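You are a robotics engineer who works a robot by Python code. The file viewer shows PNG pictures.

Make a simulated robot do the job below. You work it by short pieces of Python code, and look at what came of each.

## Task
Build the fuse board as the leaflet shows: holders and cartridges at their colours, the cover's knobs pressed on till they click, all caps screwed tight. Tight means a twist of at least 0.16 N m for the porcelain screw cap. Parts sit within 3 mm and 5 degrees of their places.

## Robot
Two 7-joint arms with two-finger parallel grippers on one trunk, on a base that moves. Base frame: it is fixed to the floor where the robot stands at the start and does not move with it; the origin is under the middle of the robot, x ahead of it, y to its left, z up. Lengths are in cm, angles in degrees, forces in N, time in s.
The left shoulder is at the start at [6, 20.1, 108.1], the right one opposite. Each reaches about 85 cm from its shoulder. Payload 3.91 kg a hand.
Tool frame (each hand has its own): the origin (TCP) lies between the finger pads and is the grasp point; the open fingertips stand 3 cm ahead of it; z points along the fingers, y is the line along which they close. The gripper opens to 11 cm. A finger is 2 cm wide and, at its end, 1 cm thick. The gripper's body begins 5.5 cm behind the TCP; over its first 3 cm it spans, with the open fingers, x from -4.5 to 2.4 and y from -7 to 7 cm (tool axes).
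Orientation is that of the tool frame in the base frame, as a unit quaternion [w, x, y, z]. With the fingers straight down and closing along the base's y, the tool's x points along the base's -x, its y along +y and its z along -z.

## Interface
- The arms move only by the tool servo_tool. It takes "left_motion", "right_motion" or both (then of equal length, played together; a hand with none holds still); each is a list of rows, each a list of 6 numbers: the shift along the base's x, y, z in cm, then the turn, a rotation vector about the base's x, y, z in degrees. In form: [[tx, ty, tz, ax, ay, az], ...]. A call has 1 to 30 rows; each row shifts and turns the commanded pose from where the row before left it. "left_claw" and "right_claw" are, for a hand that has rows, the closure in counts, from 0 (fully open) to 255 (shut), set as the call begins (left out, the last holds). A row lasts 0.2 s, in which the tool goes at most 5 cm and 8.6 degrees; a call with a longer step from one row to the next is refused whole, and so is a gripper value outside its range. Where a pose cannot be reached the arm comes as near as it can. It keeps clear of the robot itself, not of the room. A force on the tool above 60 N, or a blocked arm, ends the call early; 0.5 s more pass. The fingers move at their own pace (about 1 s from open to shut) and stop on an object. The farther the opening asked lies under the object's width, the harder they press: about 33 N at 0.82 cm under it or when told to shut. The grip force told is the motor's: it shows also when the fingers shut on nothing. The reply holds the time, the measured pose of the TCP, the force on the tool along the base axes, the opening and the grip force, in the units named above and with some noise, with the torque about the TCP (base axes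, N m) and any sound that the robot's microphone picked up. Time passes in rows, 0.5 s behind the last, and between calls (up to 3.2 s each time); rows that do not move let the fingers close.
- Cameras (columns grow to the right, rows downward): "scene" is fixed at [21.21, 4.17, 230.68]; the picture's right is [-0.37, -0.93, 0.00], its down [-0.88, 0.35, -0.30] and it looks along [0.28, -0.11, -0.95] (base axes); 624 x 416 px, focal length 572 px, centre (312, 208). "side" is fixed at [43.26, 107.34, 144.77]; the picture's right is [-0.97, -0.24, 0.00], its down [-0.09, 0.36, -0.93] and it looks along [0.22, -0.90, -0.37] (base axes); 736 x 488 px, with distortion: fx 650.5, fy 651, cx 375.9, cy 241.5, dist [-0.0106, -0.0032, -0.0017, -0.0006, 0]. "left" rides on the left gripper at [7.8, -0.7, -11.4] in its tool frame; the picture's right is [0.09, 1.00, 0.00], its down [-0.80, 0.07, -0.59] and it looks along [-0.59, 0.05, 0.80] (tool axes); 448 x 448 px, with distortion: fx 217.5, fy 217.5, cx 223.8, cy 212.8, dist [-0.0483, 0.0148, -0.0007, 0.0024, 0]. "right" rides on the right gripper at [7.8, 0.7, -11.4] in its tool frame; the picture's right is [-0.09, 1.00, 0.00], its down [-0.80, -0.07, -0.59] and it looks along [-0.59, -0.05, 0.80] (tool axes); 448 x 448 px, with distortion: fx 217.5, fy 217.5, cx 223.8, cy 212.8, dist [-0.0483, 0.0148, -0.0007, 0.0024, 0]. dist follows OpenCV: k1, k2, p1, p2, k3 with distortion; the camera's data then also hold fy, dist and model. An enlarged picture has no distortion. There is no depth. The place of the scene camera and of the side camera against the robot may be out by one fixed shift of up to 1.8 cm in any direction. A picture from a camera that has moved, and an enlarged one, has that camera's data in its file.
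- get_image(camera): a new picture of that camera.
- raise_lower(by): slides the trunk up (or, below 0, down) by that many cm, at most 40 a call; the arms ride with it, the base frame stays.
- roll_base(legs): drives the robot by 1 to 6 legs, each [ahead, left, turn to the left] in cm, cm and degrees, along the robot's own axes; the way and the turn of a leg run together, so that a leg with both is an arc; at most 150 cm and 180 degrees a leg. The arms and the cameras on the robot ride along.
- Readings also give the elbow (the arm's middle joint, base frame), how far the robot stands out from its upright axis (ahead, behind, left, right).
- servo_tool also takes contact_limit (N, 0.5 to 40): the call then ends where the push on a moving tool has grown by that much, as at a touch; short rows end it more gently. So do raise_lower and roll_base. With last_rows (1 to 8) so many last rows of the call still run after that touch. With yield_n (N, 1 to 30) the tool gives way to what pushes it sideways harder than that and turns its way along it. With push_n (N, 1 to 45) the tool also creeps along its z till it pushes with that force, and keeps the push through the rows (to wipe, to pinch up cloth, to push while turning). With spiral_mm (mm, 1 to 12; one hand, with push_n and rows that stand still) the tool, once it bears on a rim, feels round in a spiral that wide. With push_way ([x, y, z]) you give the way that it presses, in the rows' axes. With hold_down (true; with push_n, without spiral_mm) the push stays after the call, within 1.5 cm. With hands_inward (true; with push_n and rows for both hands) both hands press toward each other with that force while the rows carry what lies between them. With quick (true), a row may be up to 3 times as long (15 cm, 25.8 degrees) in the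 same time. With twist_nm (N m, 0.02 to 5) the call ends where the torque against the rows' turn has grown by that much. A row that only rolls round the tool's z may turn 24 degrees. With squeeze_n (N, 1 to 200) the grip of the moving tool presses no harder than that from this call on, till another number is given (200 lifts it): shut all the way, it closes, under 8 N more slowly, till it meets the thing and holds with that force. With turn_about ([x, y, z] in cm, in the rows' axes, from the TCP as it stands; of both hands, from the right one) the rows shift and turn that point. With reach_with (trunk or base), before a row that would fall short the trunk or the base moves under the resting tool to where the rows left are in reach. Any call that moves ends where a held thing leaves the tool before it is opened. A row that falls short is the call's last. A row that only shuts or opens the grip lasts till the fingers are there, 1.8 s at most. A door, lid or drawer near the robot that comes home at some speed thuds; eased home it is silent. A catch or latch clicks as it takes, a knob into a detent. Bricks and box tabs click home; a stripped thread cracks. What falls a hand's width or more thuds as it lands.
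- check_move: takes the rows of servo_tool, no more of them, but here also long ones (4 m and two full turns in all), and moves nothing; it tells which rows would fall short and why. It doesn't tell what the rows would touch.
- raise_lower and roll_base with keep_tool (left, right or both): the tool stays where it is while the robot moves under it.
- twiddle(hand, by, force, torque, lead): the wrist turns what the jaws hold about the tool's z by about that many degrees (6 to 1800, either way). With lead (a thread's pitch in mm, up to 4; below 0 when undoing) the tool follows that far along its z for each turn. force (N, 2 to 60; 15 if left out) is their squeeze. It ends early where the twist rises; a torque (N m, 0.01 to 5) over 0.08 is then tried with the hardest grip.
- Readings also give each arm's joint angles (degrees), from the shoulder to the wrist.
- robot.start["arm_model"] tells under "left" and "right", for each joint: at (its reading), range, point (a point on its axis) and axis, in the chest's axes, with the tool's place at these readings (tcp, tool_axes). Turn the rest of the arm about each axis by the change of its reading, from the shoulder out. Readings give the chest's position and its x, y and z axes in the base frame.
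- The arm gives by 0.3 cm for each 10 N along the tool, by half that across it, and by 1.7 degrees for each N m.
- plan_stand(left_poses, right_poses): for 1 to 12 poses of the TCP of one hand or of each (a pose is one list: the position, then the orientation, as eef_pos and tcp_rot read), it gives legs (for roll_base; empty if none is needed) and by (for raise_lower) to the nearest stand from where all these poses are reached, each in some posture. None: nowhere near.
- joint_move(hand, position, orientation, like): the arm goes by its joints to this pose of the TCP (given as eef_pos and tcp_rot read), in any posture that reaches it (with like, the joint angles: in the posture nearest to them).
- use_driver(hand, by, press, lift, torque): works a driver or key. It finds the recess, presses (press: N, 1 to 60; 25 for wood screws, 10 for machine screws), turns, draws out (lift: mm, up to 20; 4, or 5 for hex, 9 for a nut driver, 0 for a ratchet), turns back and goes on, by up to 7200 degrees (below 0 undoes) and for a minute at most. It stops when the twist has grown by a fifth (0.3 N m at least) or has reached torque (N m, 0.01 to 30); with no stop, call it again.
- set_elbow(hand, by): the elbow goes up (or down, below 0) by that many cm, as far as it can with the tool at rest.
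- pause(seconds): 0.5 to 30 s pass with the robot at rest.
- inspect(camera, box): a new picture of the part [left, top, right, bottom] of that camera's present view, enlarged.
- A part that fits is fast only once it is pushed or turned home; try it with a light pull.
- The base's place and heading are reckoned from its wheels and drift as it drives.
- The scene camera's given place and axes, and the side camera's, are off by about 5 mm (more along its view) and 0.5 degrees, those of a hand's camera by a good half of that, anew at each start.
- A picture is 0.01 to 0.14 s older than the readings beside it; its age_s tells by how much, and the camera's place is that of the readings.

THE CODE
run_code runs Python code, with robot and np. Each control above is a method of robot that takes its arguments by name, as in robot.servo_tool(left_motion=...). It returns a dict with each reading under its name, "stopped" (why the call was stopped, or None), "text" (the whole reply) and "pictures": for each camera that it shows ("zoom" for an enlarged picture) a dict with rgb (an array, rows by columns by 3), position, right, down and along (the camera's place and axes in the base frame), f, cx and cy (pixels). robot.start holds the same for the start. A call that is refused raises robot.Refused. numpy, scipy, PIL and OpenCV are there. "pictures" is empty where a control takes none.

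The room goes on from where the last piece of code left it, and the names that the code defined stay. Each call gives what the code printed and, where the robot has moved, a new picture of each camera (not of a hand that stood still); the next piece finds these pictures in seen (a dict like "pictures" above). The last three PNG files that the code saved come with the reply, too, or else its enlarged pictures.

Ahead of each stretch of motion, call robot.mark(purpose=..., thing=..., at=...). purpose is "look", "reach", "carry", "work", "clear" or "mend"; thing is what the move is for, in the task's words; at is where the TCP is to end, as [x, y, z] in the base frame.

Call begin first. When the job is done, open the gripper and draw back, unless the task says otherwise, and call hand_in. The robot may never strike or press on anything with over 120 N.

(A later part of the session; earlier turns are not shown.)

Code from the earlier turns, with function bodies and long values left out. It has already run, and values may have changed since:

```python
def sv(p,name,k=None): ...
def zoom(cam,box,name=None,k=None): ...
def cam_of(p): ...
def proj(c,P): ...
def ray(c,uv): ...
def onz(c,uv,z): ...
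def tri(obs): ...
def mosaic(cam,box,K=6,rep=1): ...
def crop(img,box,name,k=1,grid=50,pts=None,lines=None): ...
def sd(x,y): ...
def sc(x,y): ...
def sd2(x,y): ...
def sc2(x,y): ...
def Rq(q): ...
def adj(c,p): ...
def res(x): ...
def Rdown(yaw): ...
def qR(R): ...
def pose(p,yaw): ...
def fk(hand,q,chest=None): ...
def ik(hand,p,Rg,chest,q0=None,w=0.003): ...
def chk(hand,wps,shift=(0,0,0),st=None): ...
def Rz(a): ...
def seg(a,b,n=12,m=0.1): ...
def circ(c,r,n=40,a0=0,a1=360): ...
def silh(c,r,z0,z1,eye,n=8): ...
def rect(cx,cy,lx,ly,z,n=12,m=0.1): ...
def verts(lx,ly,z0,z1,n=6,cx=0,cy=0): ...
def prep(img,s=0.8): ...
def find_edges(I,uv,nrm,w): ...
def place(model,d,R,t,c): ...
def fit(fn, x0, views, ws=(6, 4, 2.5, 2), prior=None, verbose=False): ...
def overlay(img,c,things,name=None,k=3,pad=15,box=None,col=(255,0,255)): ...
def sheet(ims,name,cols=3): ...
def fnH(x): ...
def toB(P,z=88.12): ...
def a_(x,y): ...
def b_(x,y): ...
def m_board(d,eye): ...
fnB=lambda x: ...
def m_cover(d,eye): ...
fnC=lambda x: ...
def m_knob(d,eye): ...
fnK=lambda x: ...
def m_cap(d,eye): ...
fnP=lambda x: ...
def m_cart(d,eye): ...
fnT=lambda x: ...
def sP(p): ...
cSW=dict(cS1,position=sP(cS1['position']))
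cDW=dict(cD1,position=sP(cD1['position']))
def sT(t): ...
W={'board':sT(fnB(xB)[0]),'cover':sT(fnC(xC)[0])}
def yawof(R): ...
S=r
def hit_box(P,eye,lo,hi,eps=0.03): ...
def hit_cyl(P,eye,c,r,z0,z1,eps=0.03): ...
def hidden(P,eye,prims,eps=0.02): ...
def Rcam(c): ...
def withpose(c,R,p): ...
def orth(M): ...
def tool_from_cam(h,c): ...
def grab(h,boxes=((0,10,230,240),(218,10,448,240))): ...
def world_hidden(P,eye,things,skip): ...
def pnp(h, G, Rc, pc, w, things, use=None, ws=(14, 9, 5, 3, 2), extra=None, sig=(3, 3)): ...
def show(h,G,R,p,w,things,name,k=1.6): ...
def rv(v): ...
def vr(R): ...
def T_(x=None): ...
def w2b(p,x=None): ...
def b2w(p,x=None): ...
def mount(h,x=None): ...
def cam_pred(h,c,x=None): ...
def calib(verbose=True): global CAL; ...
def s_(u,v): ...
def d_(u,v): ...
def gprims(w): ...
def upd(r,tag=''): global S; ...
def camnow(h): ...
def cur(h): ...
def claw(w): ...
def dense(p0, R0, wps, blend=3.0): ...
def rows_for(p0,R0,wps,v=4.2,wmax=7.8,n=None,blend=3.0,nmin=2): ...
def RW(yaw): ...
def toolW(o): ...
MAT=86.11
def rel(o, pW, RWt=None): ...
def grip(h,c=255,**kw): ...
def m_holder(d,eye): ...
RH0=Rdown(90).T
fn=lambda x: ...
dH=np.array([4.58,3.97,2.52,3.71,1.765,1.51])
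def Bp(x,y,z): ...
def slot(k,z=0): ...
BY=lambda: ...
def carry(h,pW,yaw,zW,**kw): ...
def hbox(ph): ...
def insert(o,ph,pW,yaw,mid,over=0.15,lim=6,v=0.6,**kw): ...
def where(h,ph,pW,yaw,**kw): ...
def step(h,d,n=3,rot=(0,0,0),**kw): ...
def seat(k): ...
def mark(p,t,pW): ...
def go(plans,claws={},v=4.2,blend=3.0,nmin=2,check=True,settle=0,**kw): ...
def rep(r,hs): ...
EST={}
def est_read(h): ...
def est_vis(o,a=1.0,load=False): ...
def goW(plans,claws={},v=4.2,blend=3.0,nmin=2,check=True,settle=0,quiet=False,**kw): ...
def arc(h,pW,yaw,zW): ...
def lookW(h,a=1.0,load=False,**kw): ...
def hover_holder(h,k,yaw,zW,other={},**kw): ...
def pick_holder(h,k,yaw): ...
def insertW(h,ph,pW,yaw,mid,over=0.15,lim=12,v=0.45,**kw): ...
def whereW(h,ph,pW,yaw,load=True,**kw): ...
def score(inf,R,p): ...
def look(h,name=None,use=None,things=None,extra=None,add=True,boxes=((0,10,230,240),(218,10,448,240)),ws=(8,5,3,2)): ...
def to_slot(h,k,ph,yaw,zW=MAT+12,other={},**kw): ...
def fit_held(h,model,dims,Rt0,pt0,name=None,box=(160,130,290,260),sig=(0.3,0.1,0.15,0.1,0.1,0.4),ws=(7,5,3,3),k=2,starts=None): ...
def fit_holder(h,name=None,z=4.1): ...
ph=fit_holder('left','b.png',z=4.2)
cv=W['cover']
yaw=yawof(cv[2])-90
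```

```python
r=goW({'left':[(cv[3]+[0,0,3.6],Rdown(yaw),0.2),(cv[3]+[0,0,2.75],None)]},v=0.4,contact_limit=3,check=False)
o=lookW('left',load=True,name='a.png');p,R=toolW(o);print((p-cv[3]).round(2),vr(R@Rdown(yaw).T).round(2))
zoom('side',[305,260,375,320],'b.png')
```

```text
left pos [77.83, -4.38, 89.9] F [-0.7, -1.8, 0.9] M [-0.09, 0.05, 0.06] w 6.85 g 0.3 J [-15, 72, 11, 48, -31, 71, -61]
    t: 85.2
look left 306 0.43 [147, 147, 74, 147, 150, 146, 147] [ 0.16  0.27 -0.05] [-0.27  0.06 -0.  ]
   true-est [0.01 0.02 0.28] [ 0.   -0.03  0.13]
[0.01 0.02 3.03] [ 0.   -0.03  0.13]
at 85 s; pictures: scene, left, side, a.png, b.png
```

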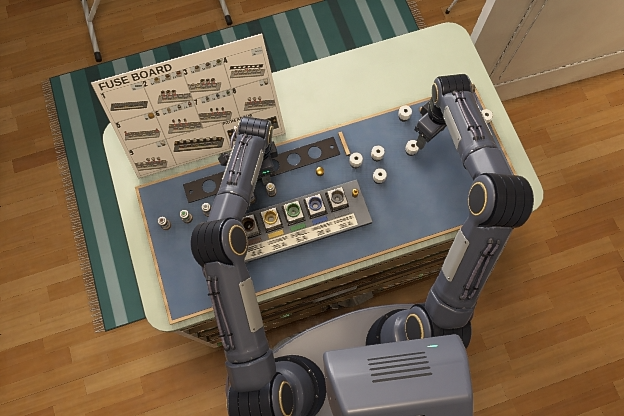

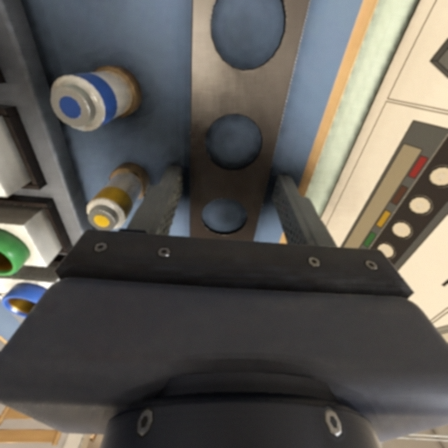

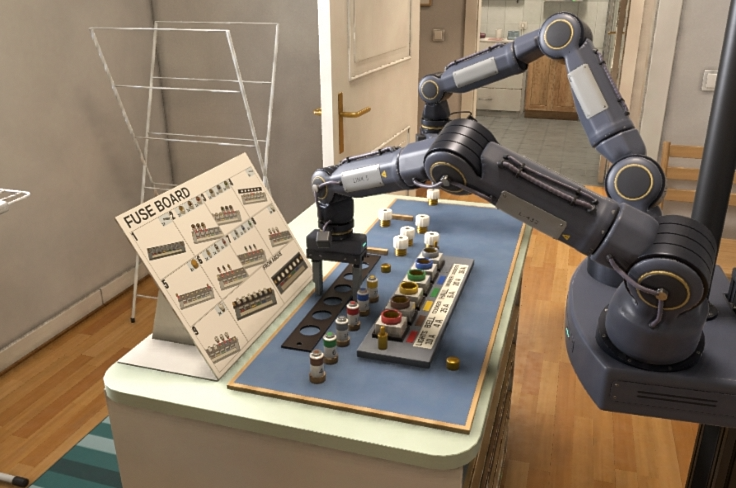

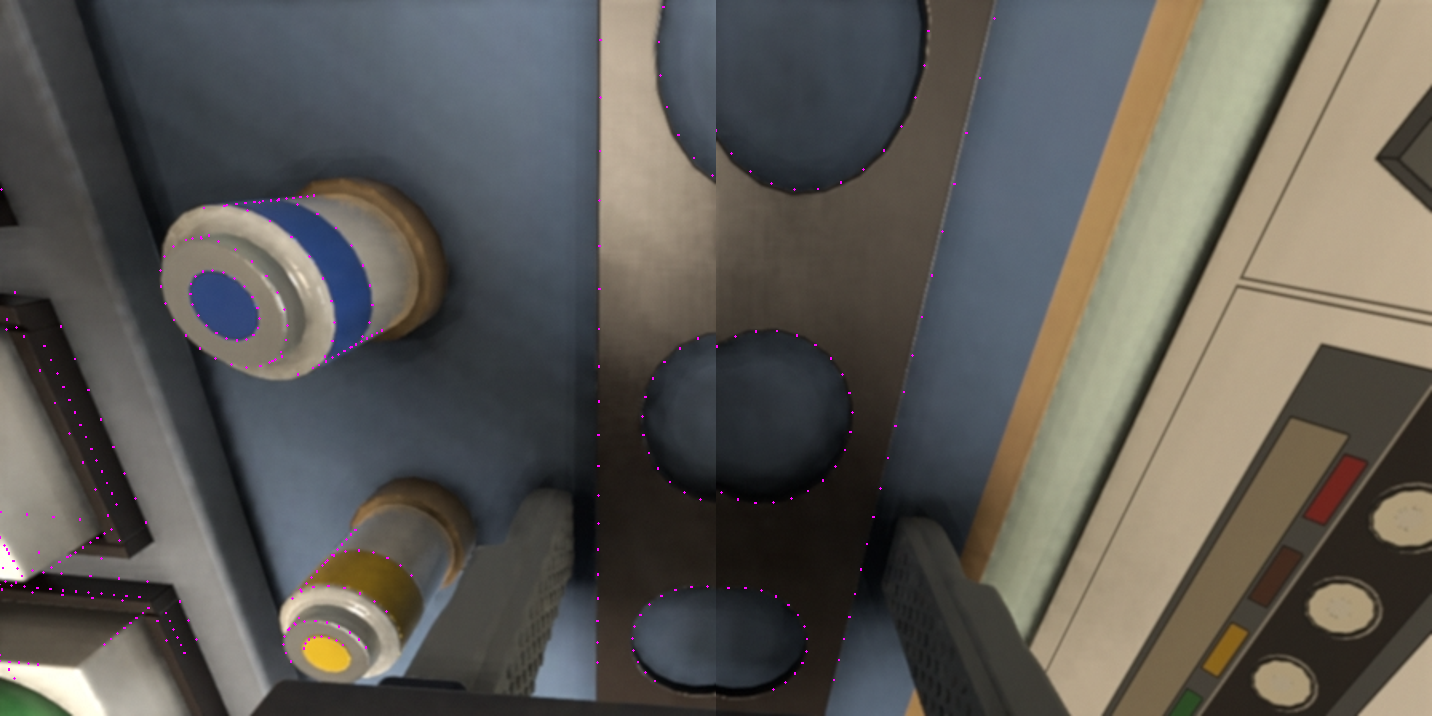

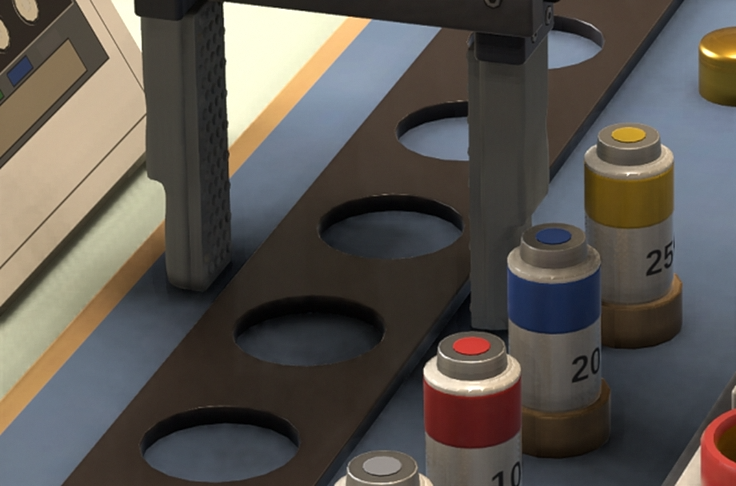

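```python
grip('left')
COV=W.pop('cover');dC=COV[1]
mark('carry','cover',Bp(0,0,2.55+3.0))
p0,R0=EST['left']
r=goW({'left':[(np.r_[cv[3][:2],cv[3][2]+3.0+1.2],Rdown(yaw))]},v=0.6,check=False)
def m_coverF(d,eye):
    lx,ly,th,pitch,R,pin,r=d
    E=[seg([s*lx/2,-ly/2,th],[s*lx/2,ly/2,th],160,0.01) for s in(1,-1)]+[seg([s*lx/2,-ly/2,0],[s*lx/2,ly/2,0],60,0.01) for s in(1,-1)]+[seg([-lx/2,s*ly/2,z],[lx/2,s*ly/2,z],16) for s in(1,-1) for z in(0,th)]
    E+=[circ([0,(2.5-i)*pitch,th],R,48) for i in range(6)]+[circ([0,s*pin,th],r,20) for s in(1,-1)]
    return np.vstack(E),[('b',[-lx/2,-ly/2,0],[lx/2,ly/2,th])]
RC0=Rdown(-90).T
Rc_,pc_=fit_held('left',m_coverF,dC,RC0,np.array([0,0,3.03]),'a.png',box=(105,0,355,250),sig=(0.3,0.1,0.15,0.5,1,0.5),ws=(5,3,2,2),starts=[(0,0),(0.1,0),(-0.1,0)]);print(pc_.round(2))
zoom('side',[265,235,405,360],'b.png',1.5)
```

```text
left pos [77.85, -4.26, 89.8] F [-2.5, -1.1, 2.6] M [-0.01, -0.03, 0.01] w 5.53 g 32.1 J [-14, 71, 11, 48, -31, 70, -61]
    t: 86.3
left pos [77.86, -4.32, 91.03] F [0.4, -0.9, -1.2] M [-0.01, 0.01, 0.0] w 5.53 g 32.8 J [-15, 70, 11, 48, -31, 71, -61]
    t: 87.4
held [-0.12  0.02  0.15 -1.28 -0.7   0.18] 204 0.3 [142, 132, 144]
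[-0.12  0.02  3.18]
at 87 s; pictures: scene, left, side, a.png, b.png
```

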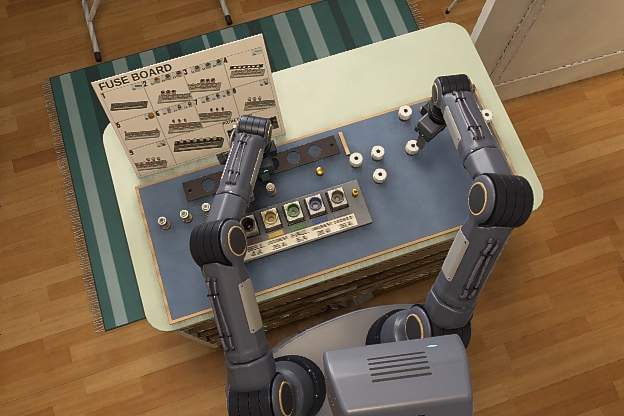

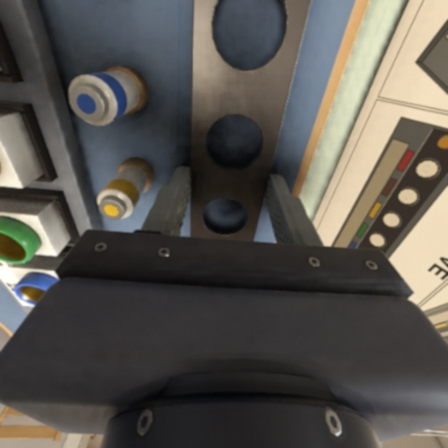

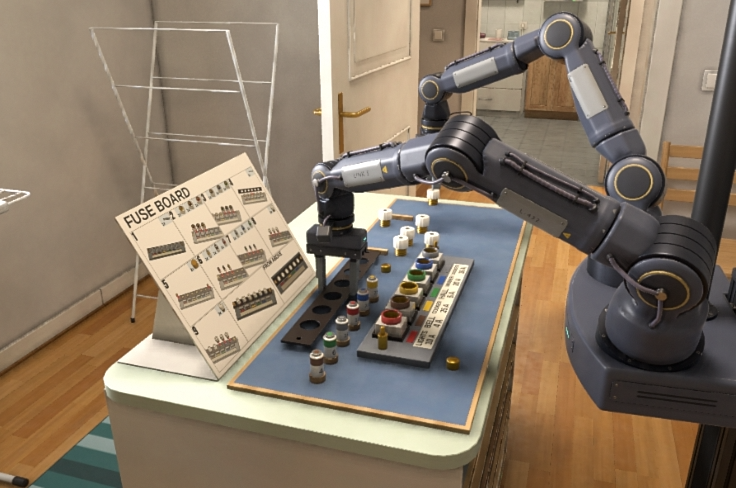

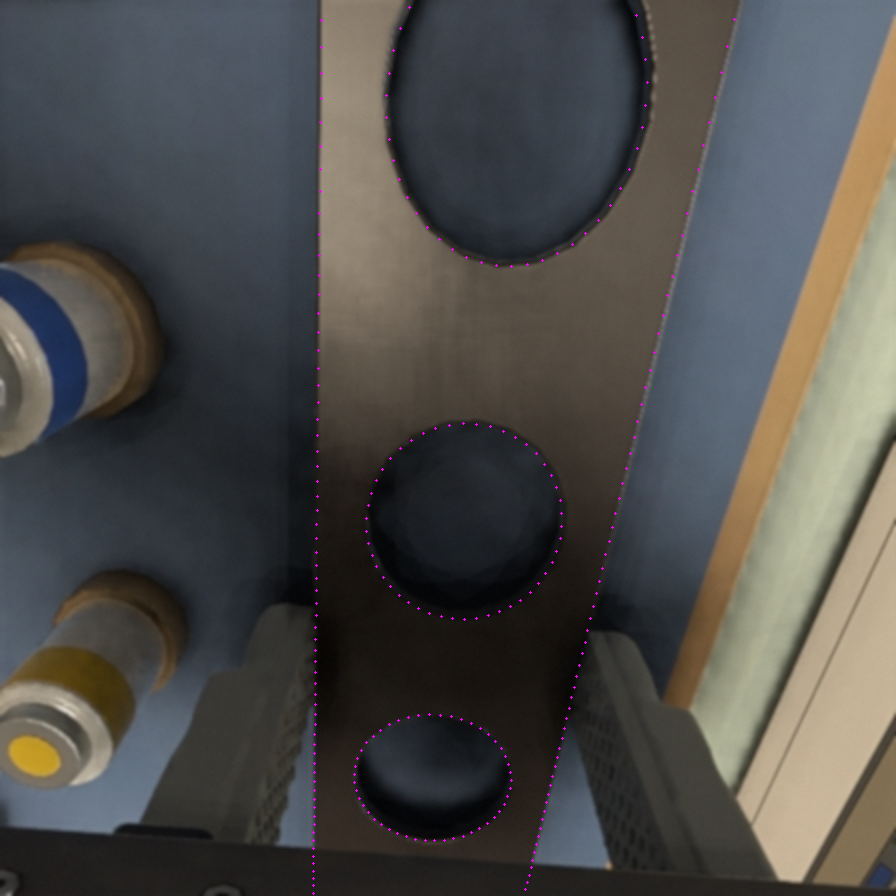

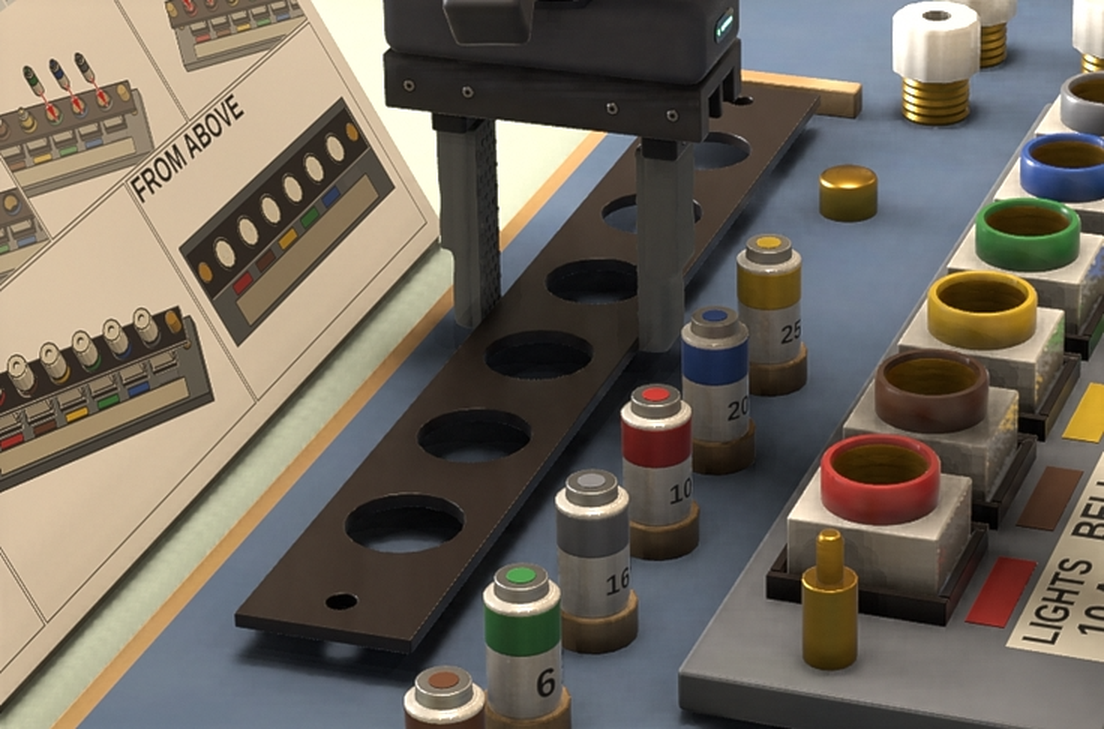

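```python
def fixv(cam,box):
    img,c=mosaic(cam,box);b=cSW if cam=='scene' else cDW
    c.update({k:b[k] for k in('position','right','down','along')});return img,c
pc_=np.array([-0.03,0.01,3.05])
goW({'left':arc('left',Bp(0,0,4.9)-Rdown(BY()-90)@pc_,BY()-90,MAT+11.2)},v=2.2,blend=1.5,settle=2)
def cover_pose(x0R,x0t,ws=(12,8,5,3,2),names=('a.png','b.png')):
    A,cA=fixv('scene',[185,165,385,265]);B,cB=fixv('side',[345,215,475,365])
    pt,Rt=EST['left']
    def mk(c): return lambda uv,P:~hidden((P-pt)@Rt,Rt.T@(c['position']-pt),gprims(5.5)+[('b',[-6,-8,-40],[11,8,-9])],-0.1)
    def mkA(uv,P): return mk(cA)(uv,P)&(A[uv[:,1].astype(int).clip(0,A.shape[0]-1),uv[:,0].astype(int).clip(0,A.shape[1]-1)].sum(1)>0)&(abs((P-Bp(0,0,0))@W['board'][2][:,1]-5)>10)
    fn=lambda x:[(m_coverF,dC,rv(x[3:])@x0R,x0t+x[:3])]
    x,inf=fit(fn,np.zeros(6)+1e-4,[(prep(A),cA,mkA),(prep(B),cB,mk(cB))],ws=ws,prior=lambda x:x/[1,1,1,1,0.3,1])
    th=fn(x)[0];Rb,tb=W['board'][2],W['board'][3]
    print('cover in board',(Rb.T@(th[3]-tb)).round(2),vr(Rb.T@th[2]).round(2),inf['n'],round(inf['med'],2),'ends',[(Rb.T@(th[3]+th[2]@[0,s*20.02,0]-tb)-[0,s*20.02,0]).round(2) for s in(1,-1)])
    overlay(A,cA,[th,W['board']],names[0],k=1.2,box=[0,0,A.shape[1],A.shape[0]]);overlay(B,cB,[th,W['board']],names[1],k=1.4,box=[0,0,B.shape[1],B.shape[0]])
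    return th
th=cover_pose(W['board'][2],Bp(0,0,4.9))
```

```text
left pos [62.73, -4.52, 96.3] F [0.7, 0.2, -1.6] M [-0.02, -0.01, -0.03] w 5.53 g 32.9 J [-19, 46, 13, 90, -32, 59, -45]
    t: 90.3
cover in board [ 0.   -0.05  4.66] [ 0.12 -0.28  0.01] 833 0.47 ends [array([-0.  , -0.05,  4.7 ]), array([ 0.01, -0.05,  4.62])]
at 90 s; pictures: scene, left, side, a.png, b.png
```

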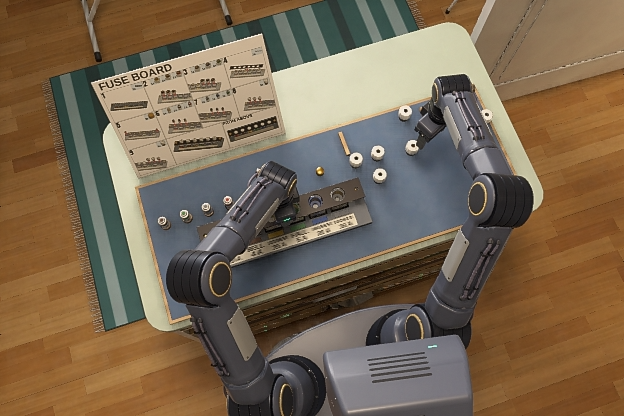

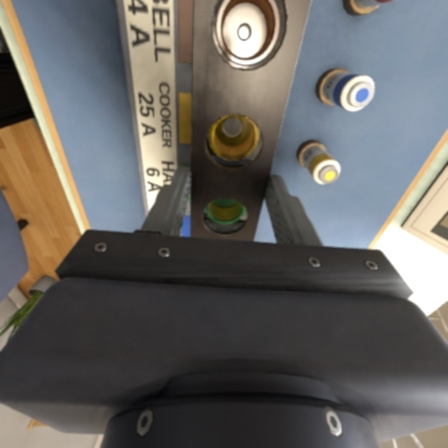

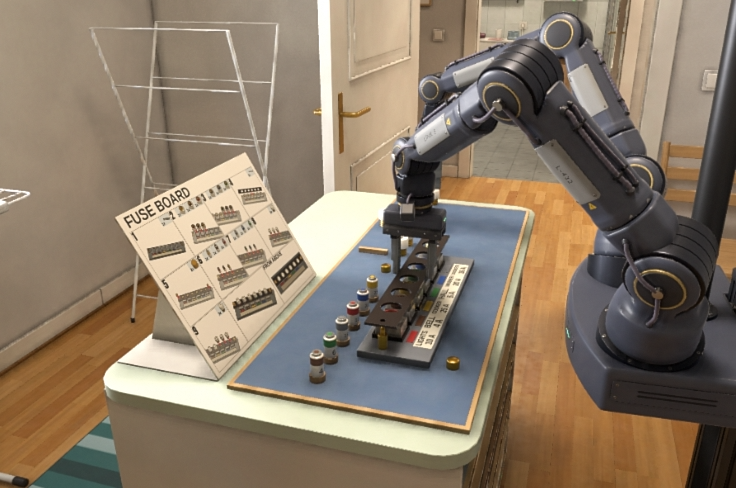

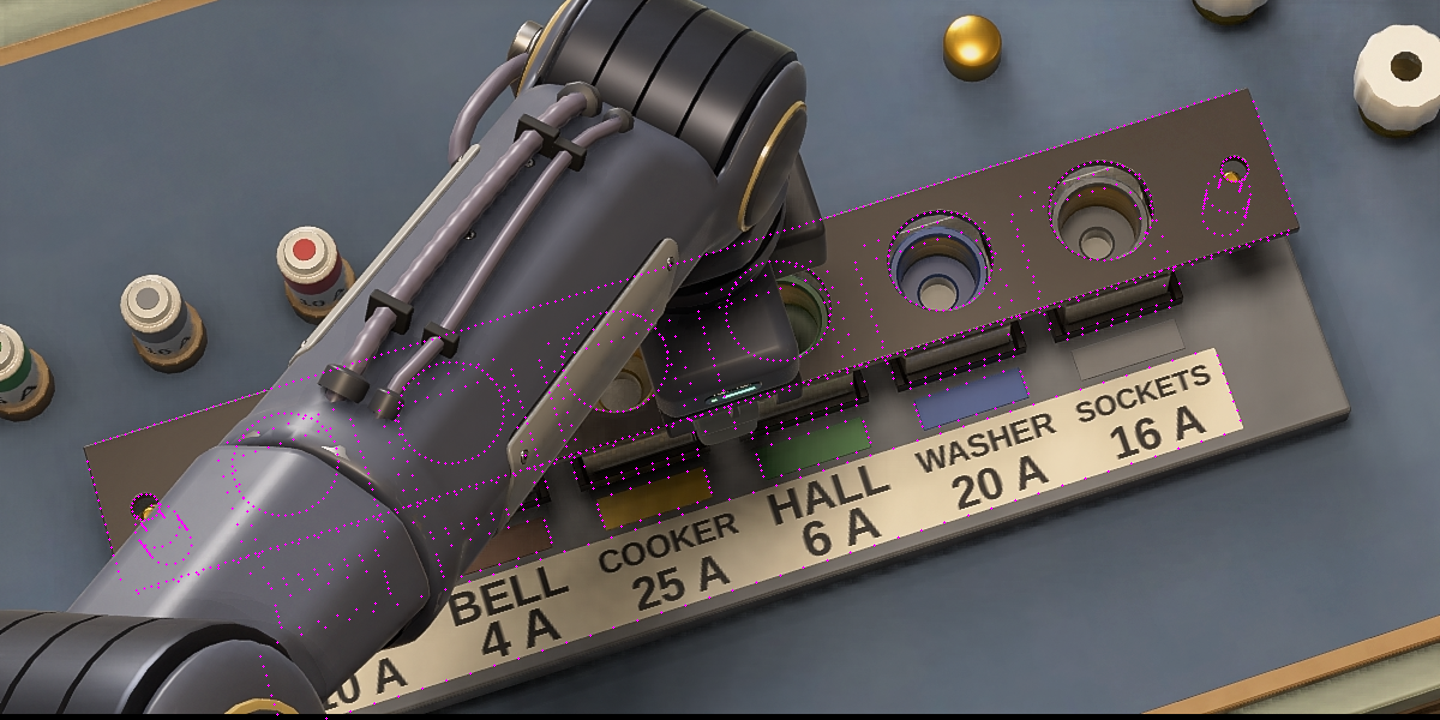

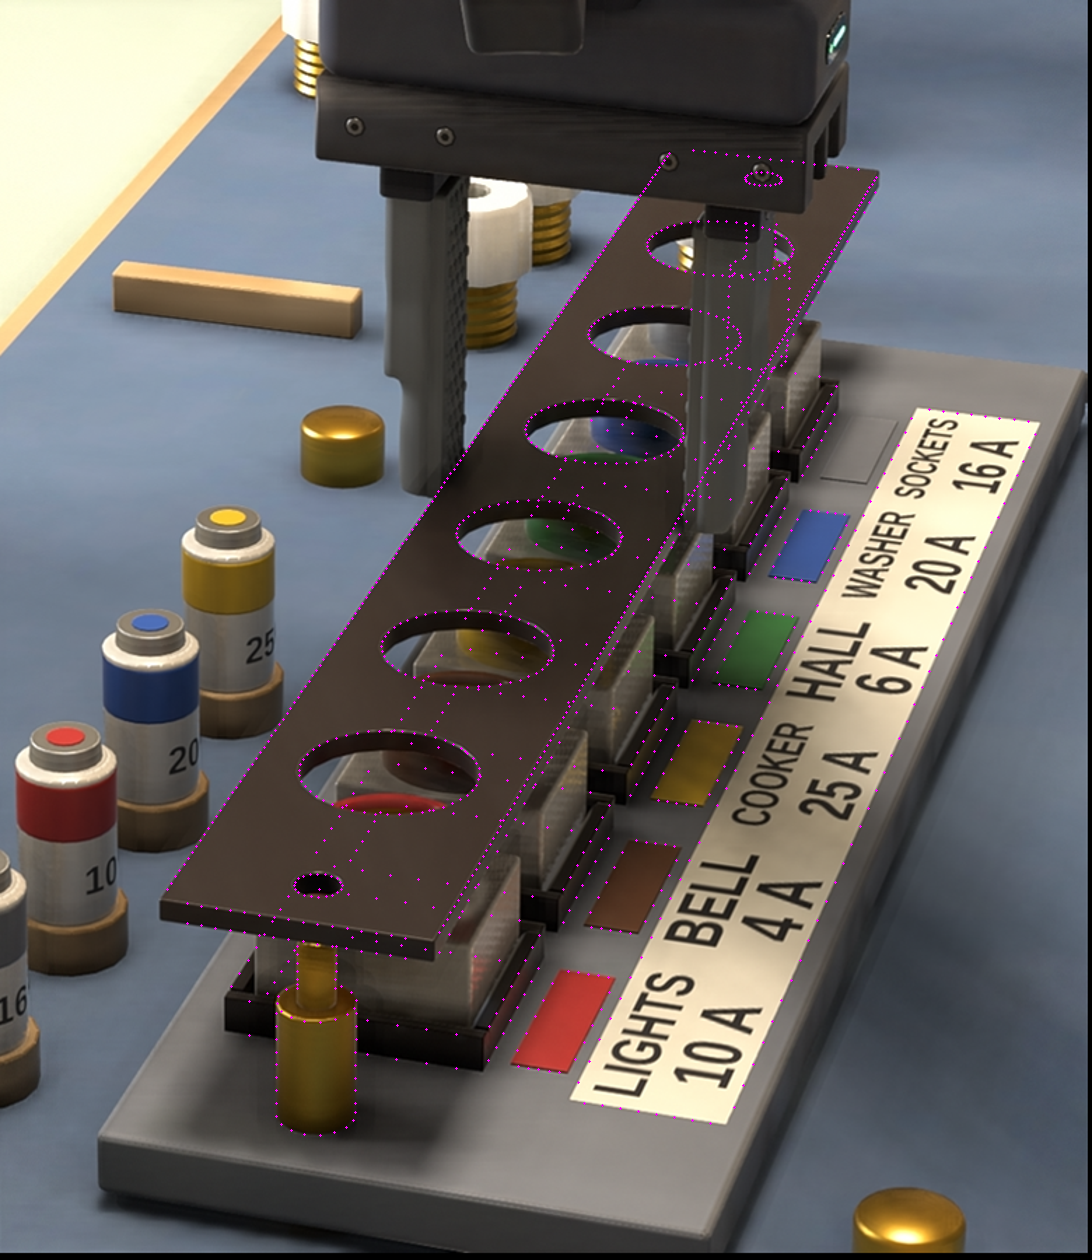

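```python
r=upd(robot.servo_tool(left_motion=[[0,0.04,-0.3,0,0,0]]+[[0,0,-0.28,0,0,0]]*7,contact_limit=5));rep(r,['left'])
EST['left']=(EST['left'][0]+[0,0,-2.3],EST['left'][1])
z0=r['left_eef_pos'][2]-96.3+4.66;print(z0)
th=cover_pose(W['board'][2],Bp(0,0,z0))
```

```text
left pos [62.71, -4.41, 94.23] F [1.4, 0.2, 2.1] M [-0.12, 0.0, -0.02] w 5.53 g 33.4 J [-19, 48, 12, 91, -33, 56, -44]
    t: 92.4
2.590000000000007
cover in board [-0.05  0.05  2.61] [ 0.03 -0.36  0.02] 741 0.44 ends [array([-0.05,  0.05,  2.62]), array([-0.04,  0.05,  2.6 ])]
at 92 s; pictures: scene, left, side, a.png, b.png
```

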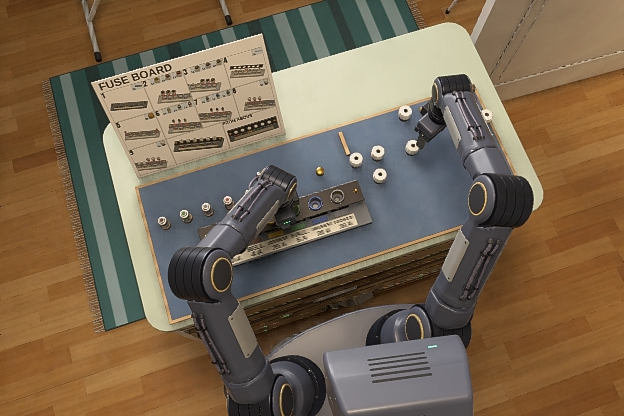

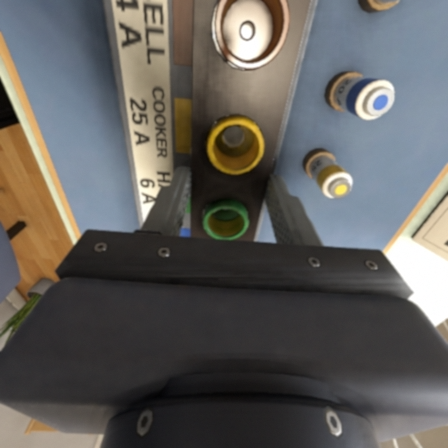

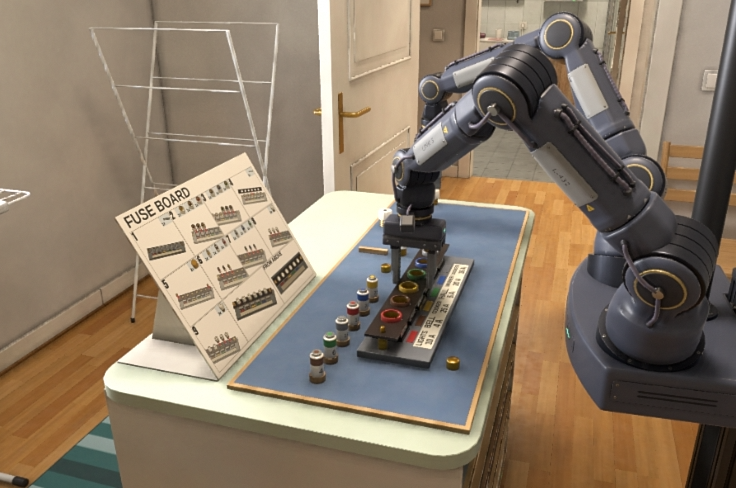

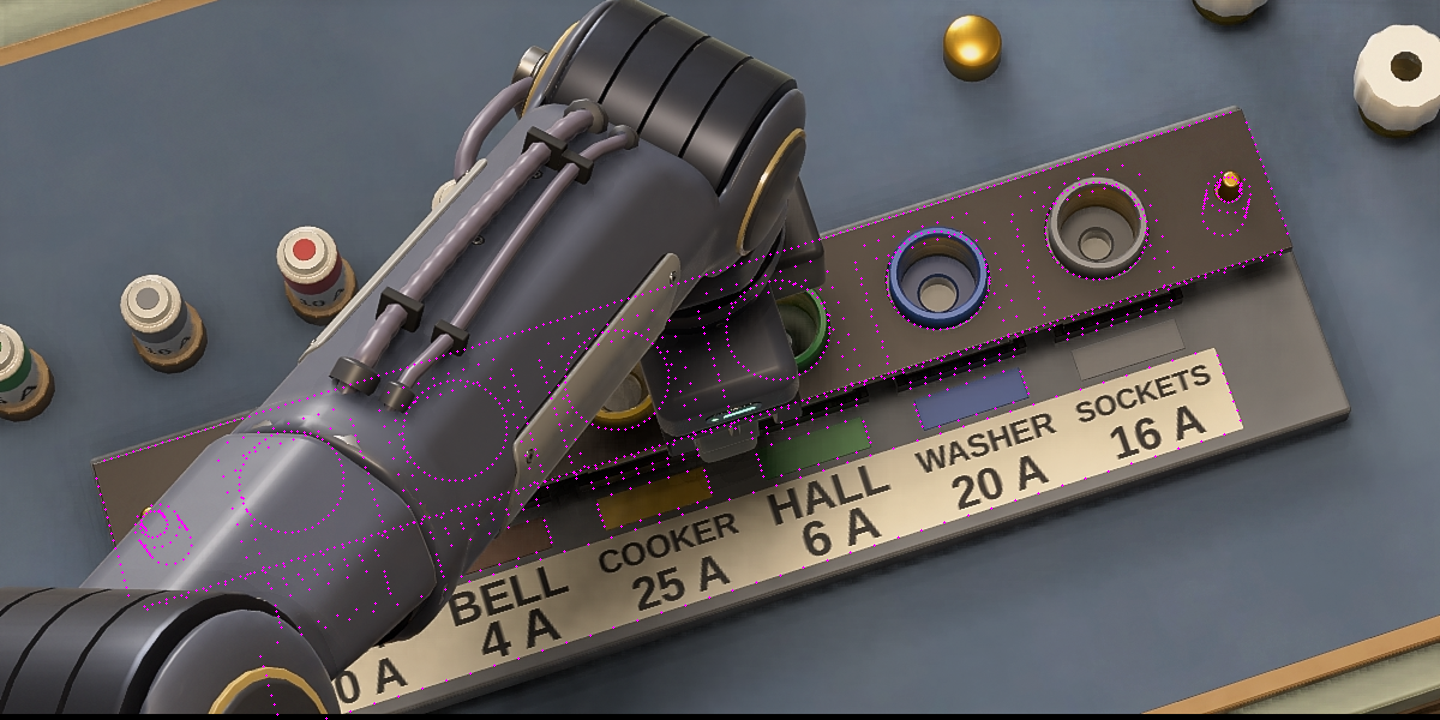

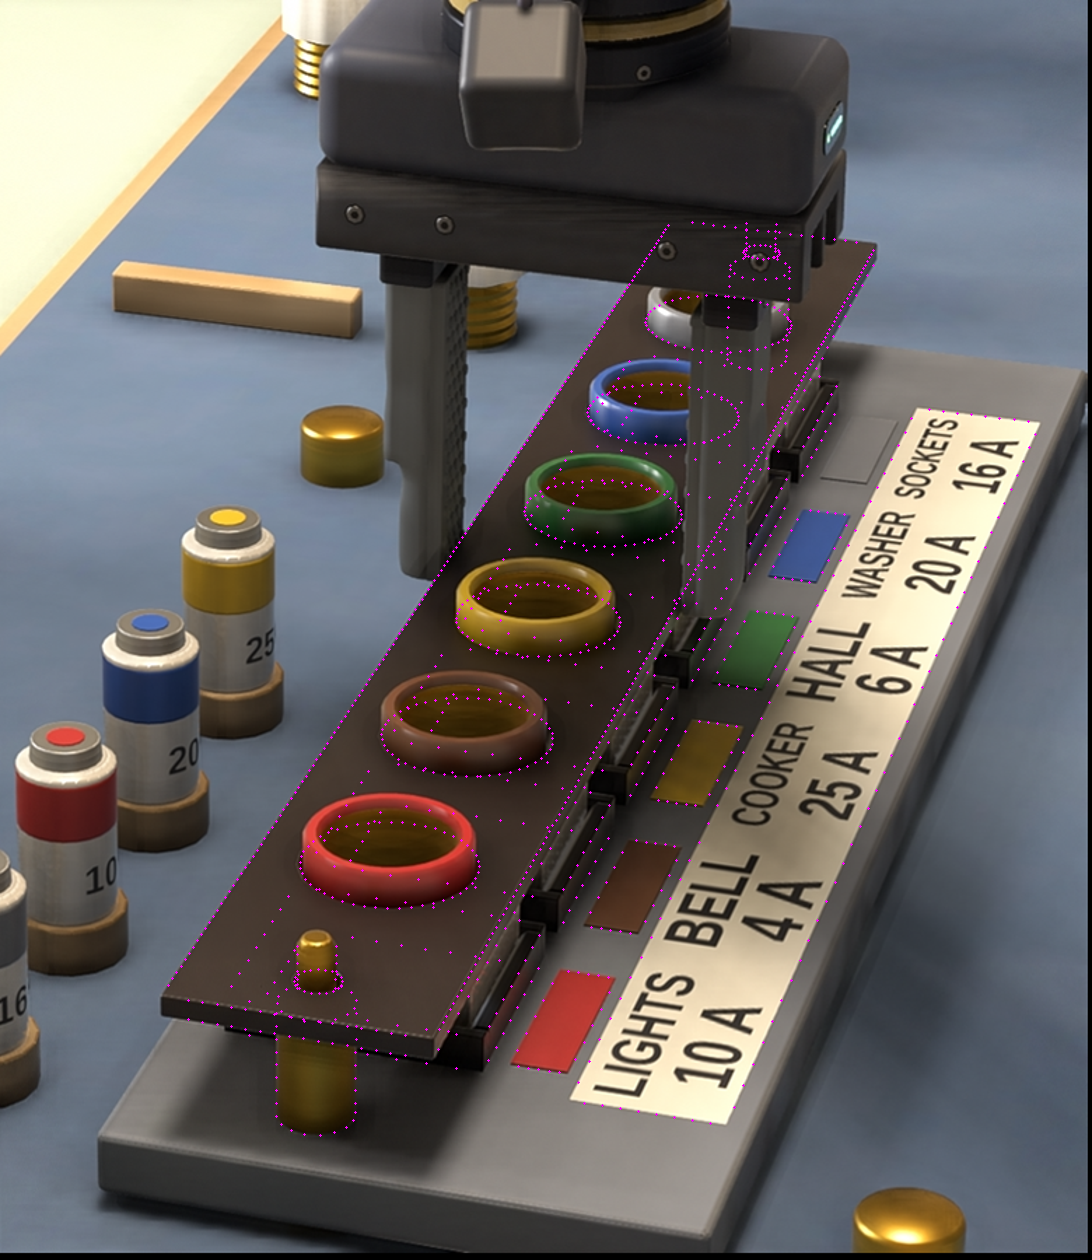

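```python
mark('clear','cover',Bp(0,0,10))
grip('left',claw(6.6))
W['cover']=[m_coverF,dC,W['board'][2].copy(),Bp(-0.04,0.04,2.58)]
o=lookW('left',name='a.png');o=lookW('right')
yL=BY()-90;yR=80
mark('reach','cover knobs',W['knob0'][3]+[0,0,3.3])
goW({'left':arc('left',W['knob0'][3]+[0,0,6.0],yL,MAT+11.5),'right':arc('right',W['knob1'][3]+[0,0,6.0],yR,MAT+12.5)},blend=2.5,settle=1,claws={'right':claw(3.5)})
oL=lookW('left',name='a.png');oR=lookW('right',name='b.png')
```

```text
left pos [62.65, -4.33, 94.05] F [0.8, 1.1, -0.1] M [-0.01, -0.01, -0.01] w 6.61 g 0.1 J [-19, 48, 12, 91, -33, 56, -44]
    t: 93.2
look left 670 0.37 [367, 367, 368, 371, 367, 371, 365] [0.11 0.21 0.12] [ 0.35 -0.03 -0.04]
   true-est [-0.03  0.15 -0.18] [ 0.4  -0.31  0.18]
look right 679 0.42 [386, 386, 386, 386, 386, 386, 386] [-0.09  0.04 -0.18] [-0.13 -0.01 -0.07]
   true-est [-0.17  0.24  0.07] [ 0.25 -0.03  0.19]
left pos [52.09, 15.68, 93.21] F [0.5, -0.5, -0.4] M [0.0, 0.0, 0.03] w 6.61 g 0.1 J [4, 22, 7, 124, -35, 41, -63]
right pos [71.56, -18.48, 93.01] F [0.4, 0.2, -0.5] M [0.02, -0.01, -0.05] w 3.51 g 0.0 J [-6, 50, 6, 78, -29, 60, -54]
    t: 96.6
look left 234 0.3 [151, 151, 151, 151, 151, 151, 151] [0.09 0.14 0.08] [-0.01  0.    0.07]
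   true-est [-0.03 -0.28  0.28] [-0.31  0.09 -0.1 ]
look right 484 0.52 [240, 235, 219, 226, 238, 226, 224] [ 0.1  -0.01  0.01] [ 0.19 -0.    0.09]
   true-est [ 0.3  -0.17  0.11] [ 0.11  0.04 -0.12]
at 97 s; pictures: scene, right, left, side, a.png, b.png
```

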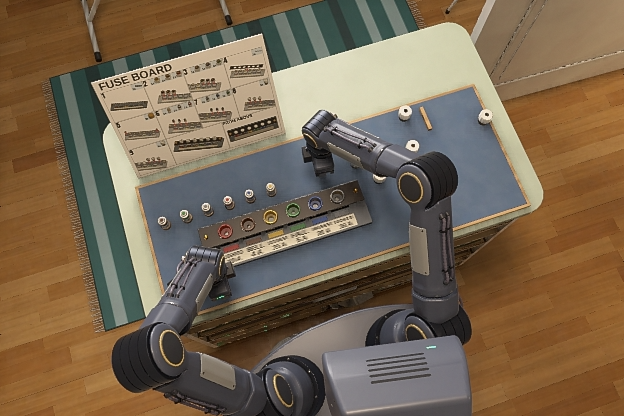

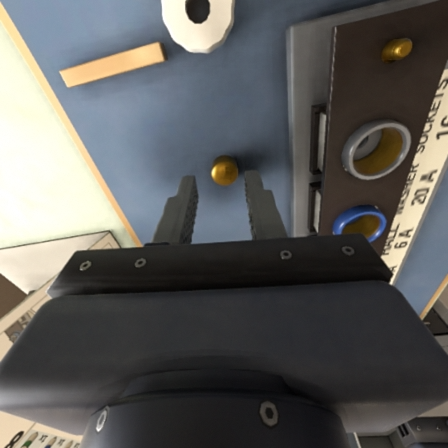

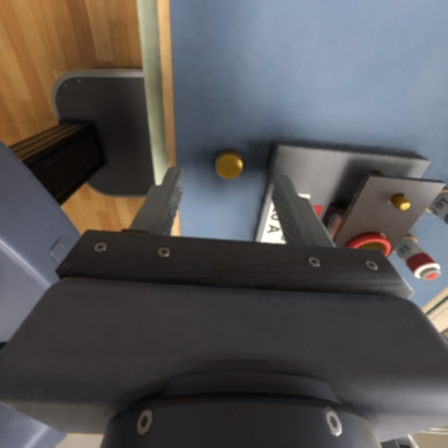

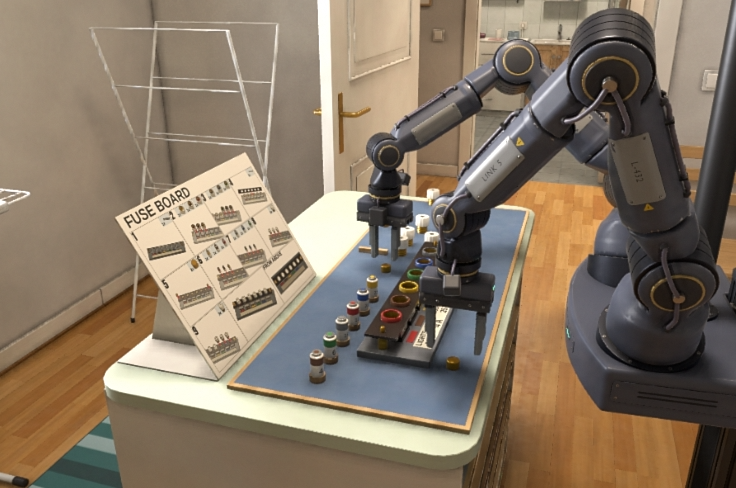

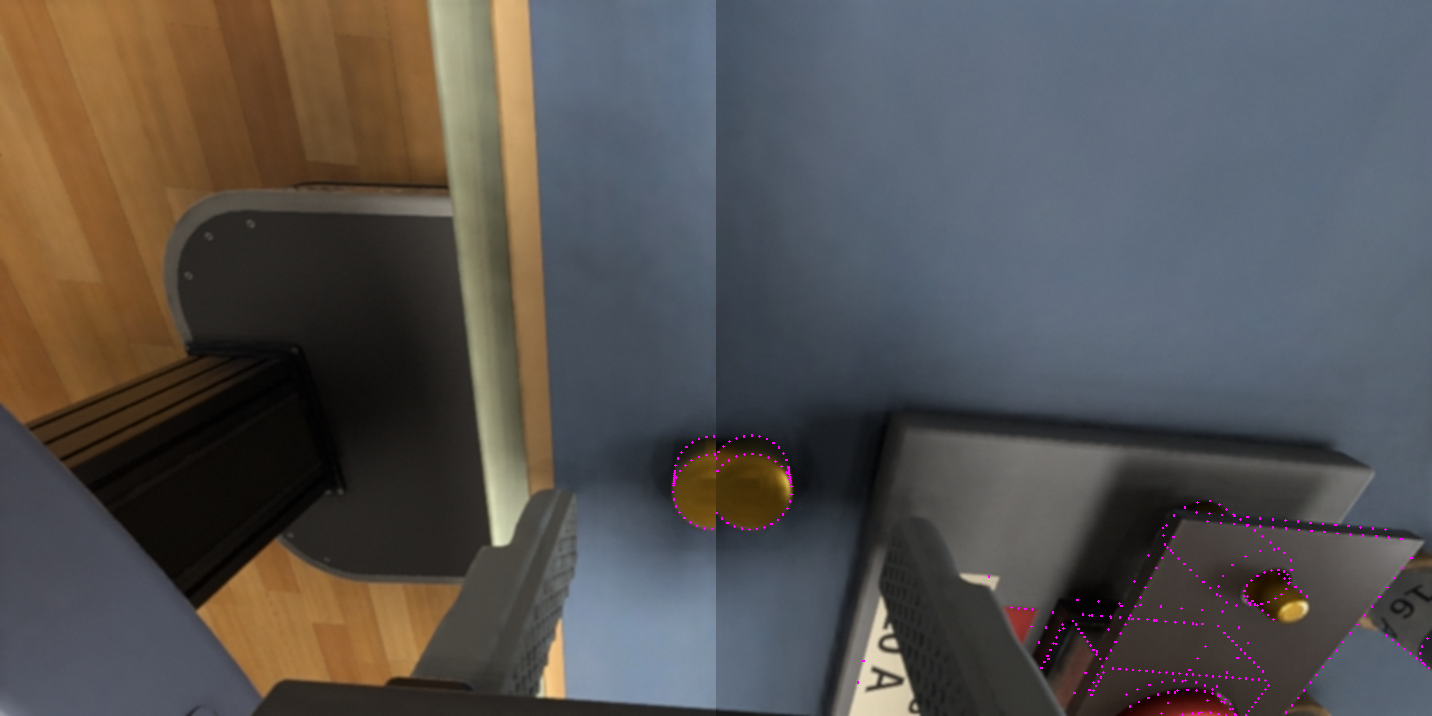

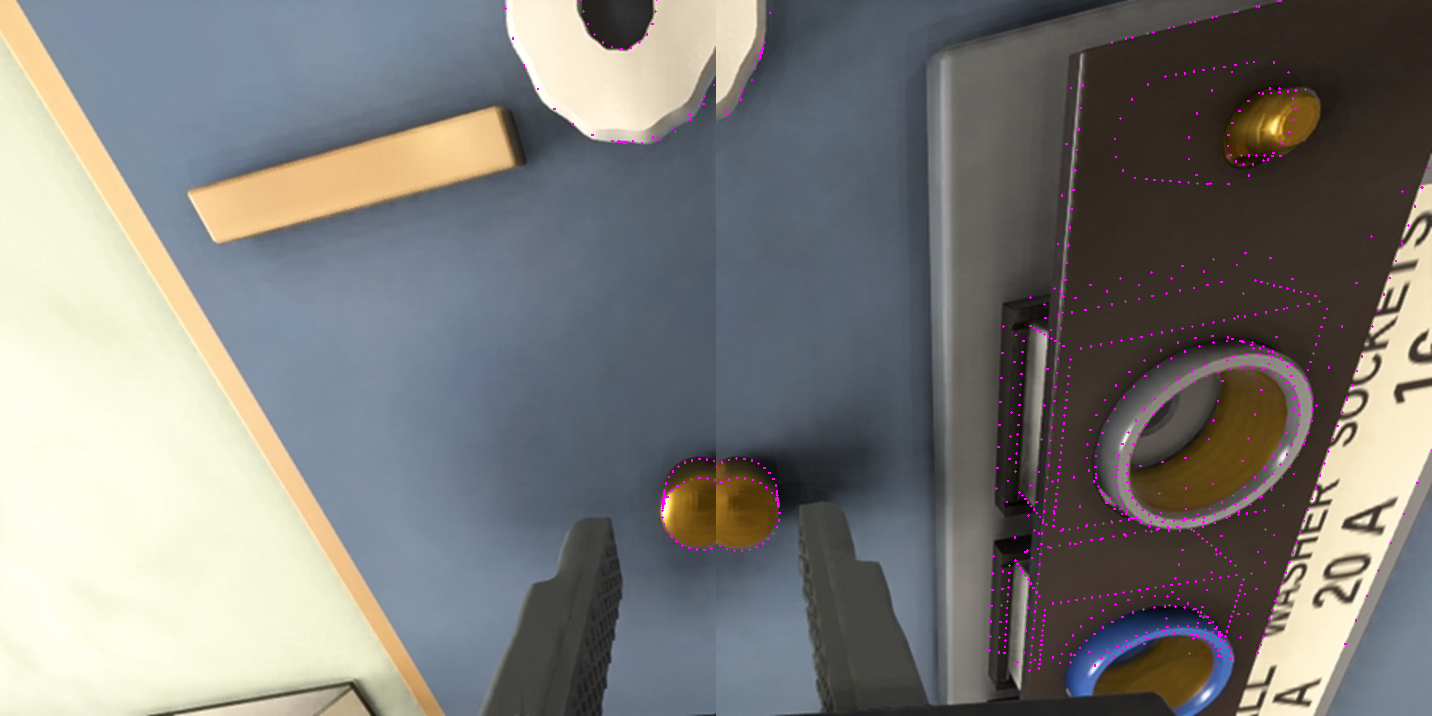

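```python
TR=T_()[0]
def rowsW(h,pW,RWt,fr,frz=None):
    p0,R0=EST[h];d=TR@(np.array(pW)-p0);a=TR@vr(RWt@R0.T);frz=fr if frz is None else frz
    EST[h]=(np.array(pW,float),RWt)
    return [[round(float(v),4) for v in(d[0]*f,d[1]*f,d[2]*g,*(a*f))] for f,g in zip(fr,frz)]
fr=[.3,.3,.2,.2,0,0,0,0];frz=[.08,.1,.1,.1,.15,.2,.17,.1]
r=upd(robot.servo_tool(left_motion=rowsW('left',W['knob0'][3]+[0,0,3.25],Rdown(yL),fr,frz),right_motion=rowsW('right',W['knob1'][3]+[0,0,3.25],Rdown(yR),fr,frz),left_claw=claw(3.4),contact_limit=6));rep(r,['left','right'])
oL=lookW('left');oR=lookW('right')
for o,k in((oL,'knob0'),(oR,'knob1')): print(k,(toolW(o)[0]-W[k][3]).round(2))
```

```text
left pos [52.1, 16.0, 90.11] F [0.3, 0.4, 0.6] M [-0.04, 0.04, 0.0] w 3.43 g 0.1 J [3, 27, 4, 124, -40, 36, -59]
right pos [71.28, -18.23, 90.01] F [-0.7, -0.2, 0.4] M [0.01, -0.01, 0.0] w 3.51 g 0.0 J [-5, 52, 5, 79, -30, 55, -53]
    t: 99.0
look left 162 0.27 [96, 96, 96, 96, 96, 96, 96] [ 0.28  0.05 -0.06] [-0.    0.    0.09]
   true-est [ 0.04  0.06 -0.09] [ 0.14  0.07 -0.05]
look right 316 0.46 [164, 165, 147, 164, 82, 161, 164] [-0.06  0.1   0.05] [ 0.99 -0.34 -0.14]
   true-est [-0.08  0.07 -0.06] [ 0.93 -0.35 -0.42]
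knob0 [0.04 0.06 3.16]
knob1 [-0.08  0.07  3.19]
at 99 s; pictures: scene, right, left, side, 326_zoom.png, 327_zoom.png, 328_zoom.png
```

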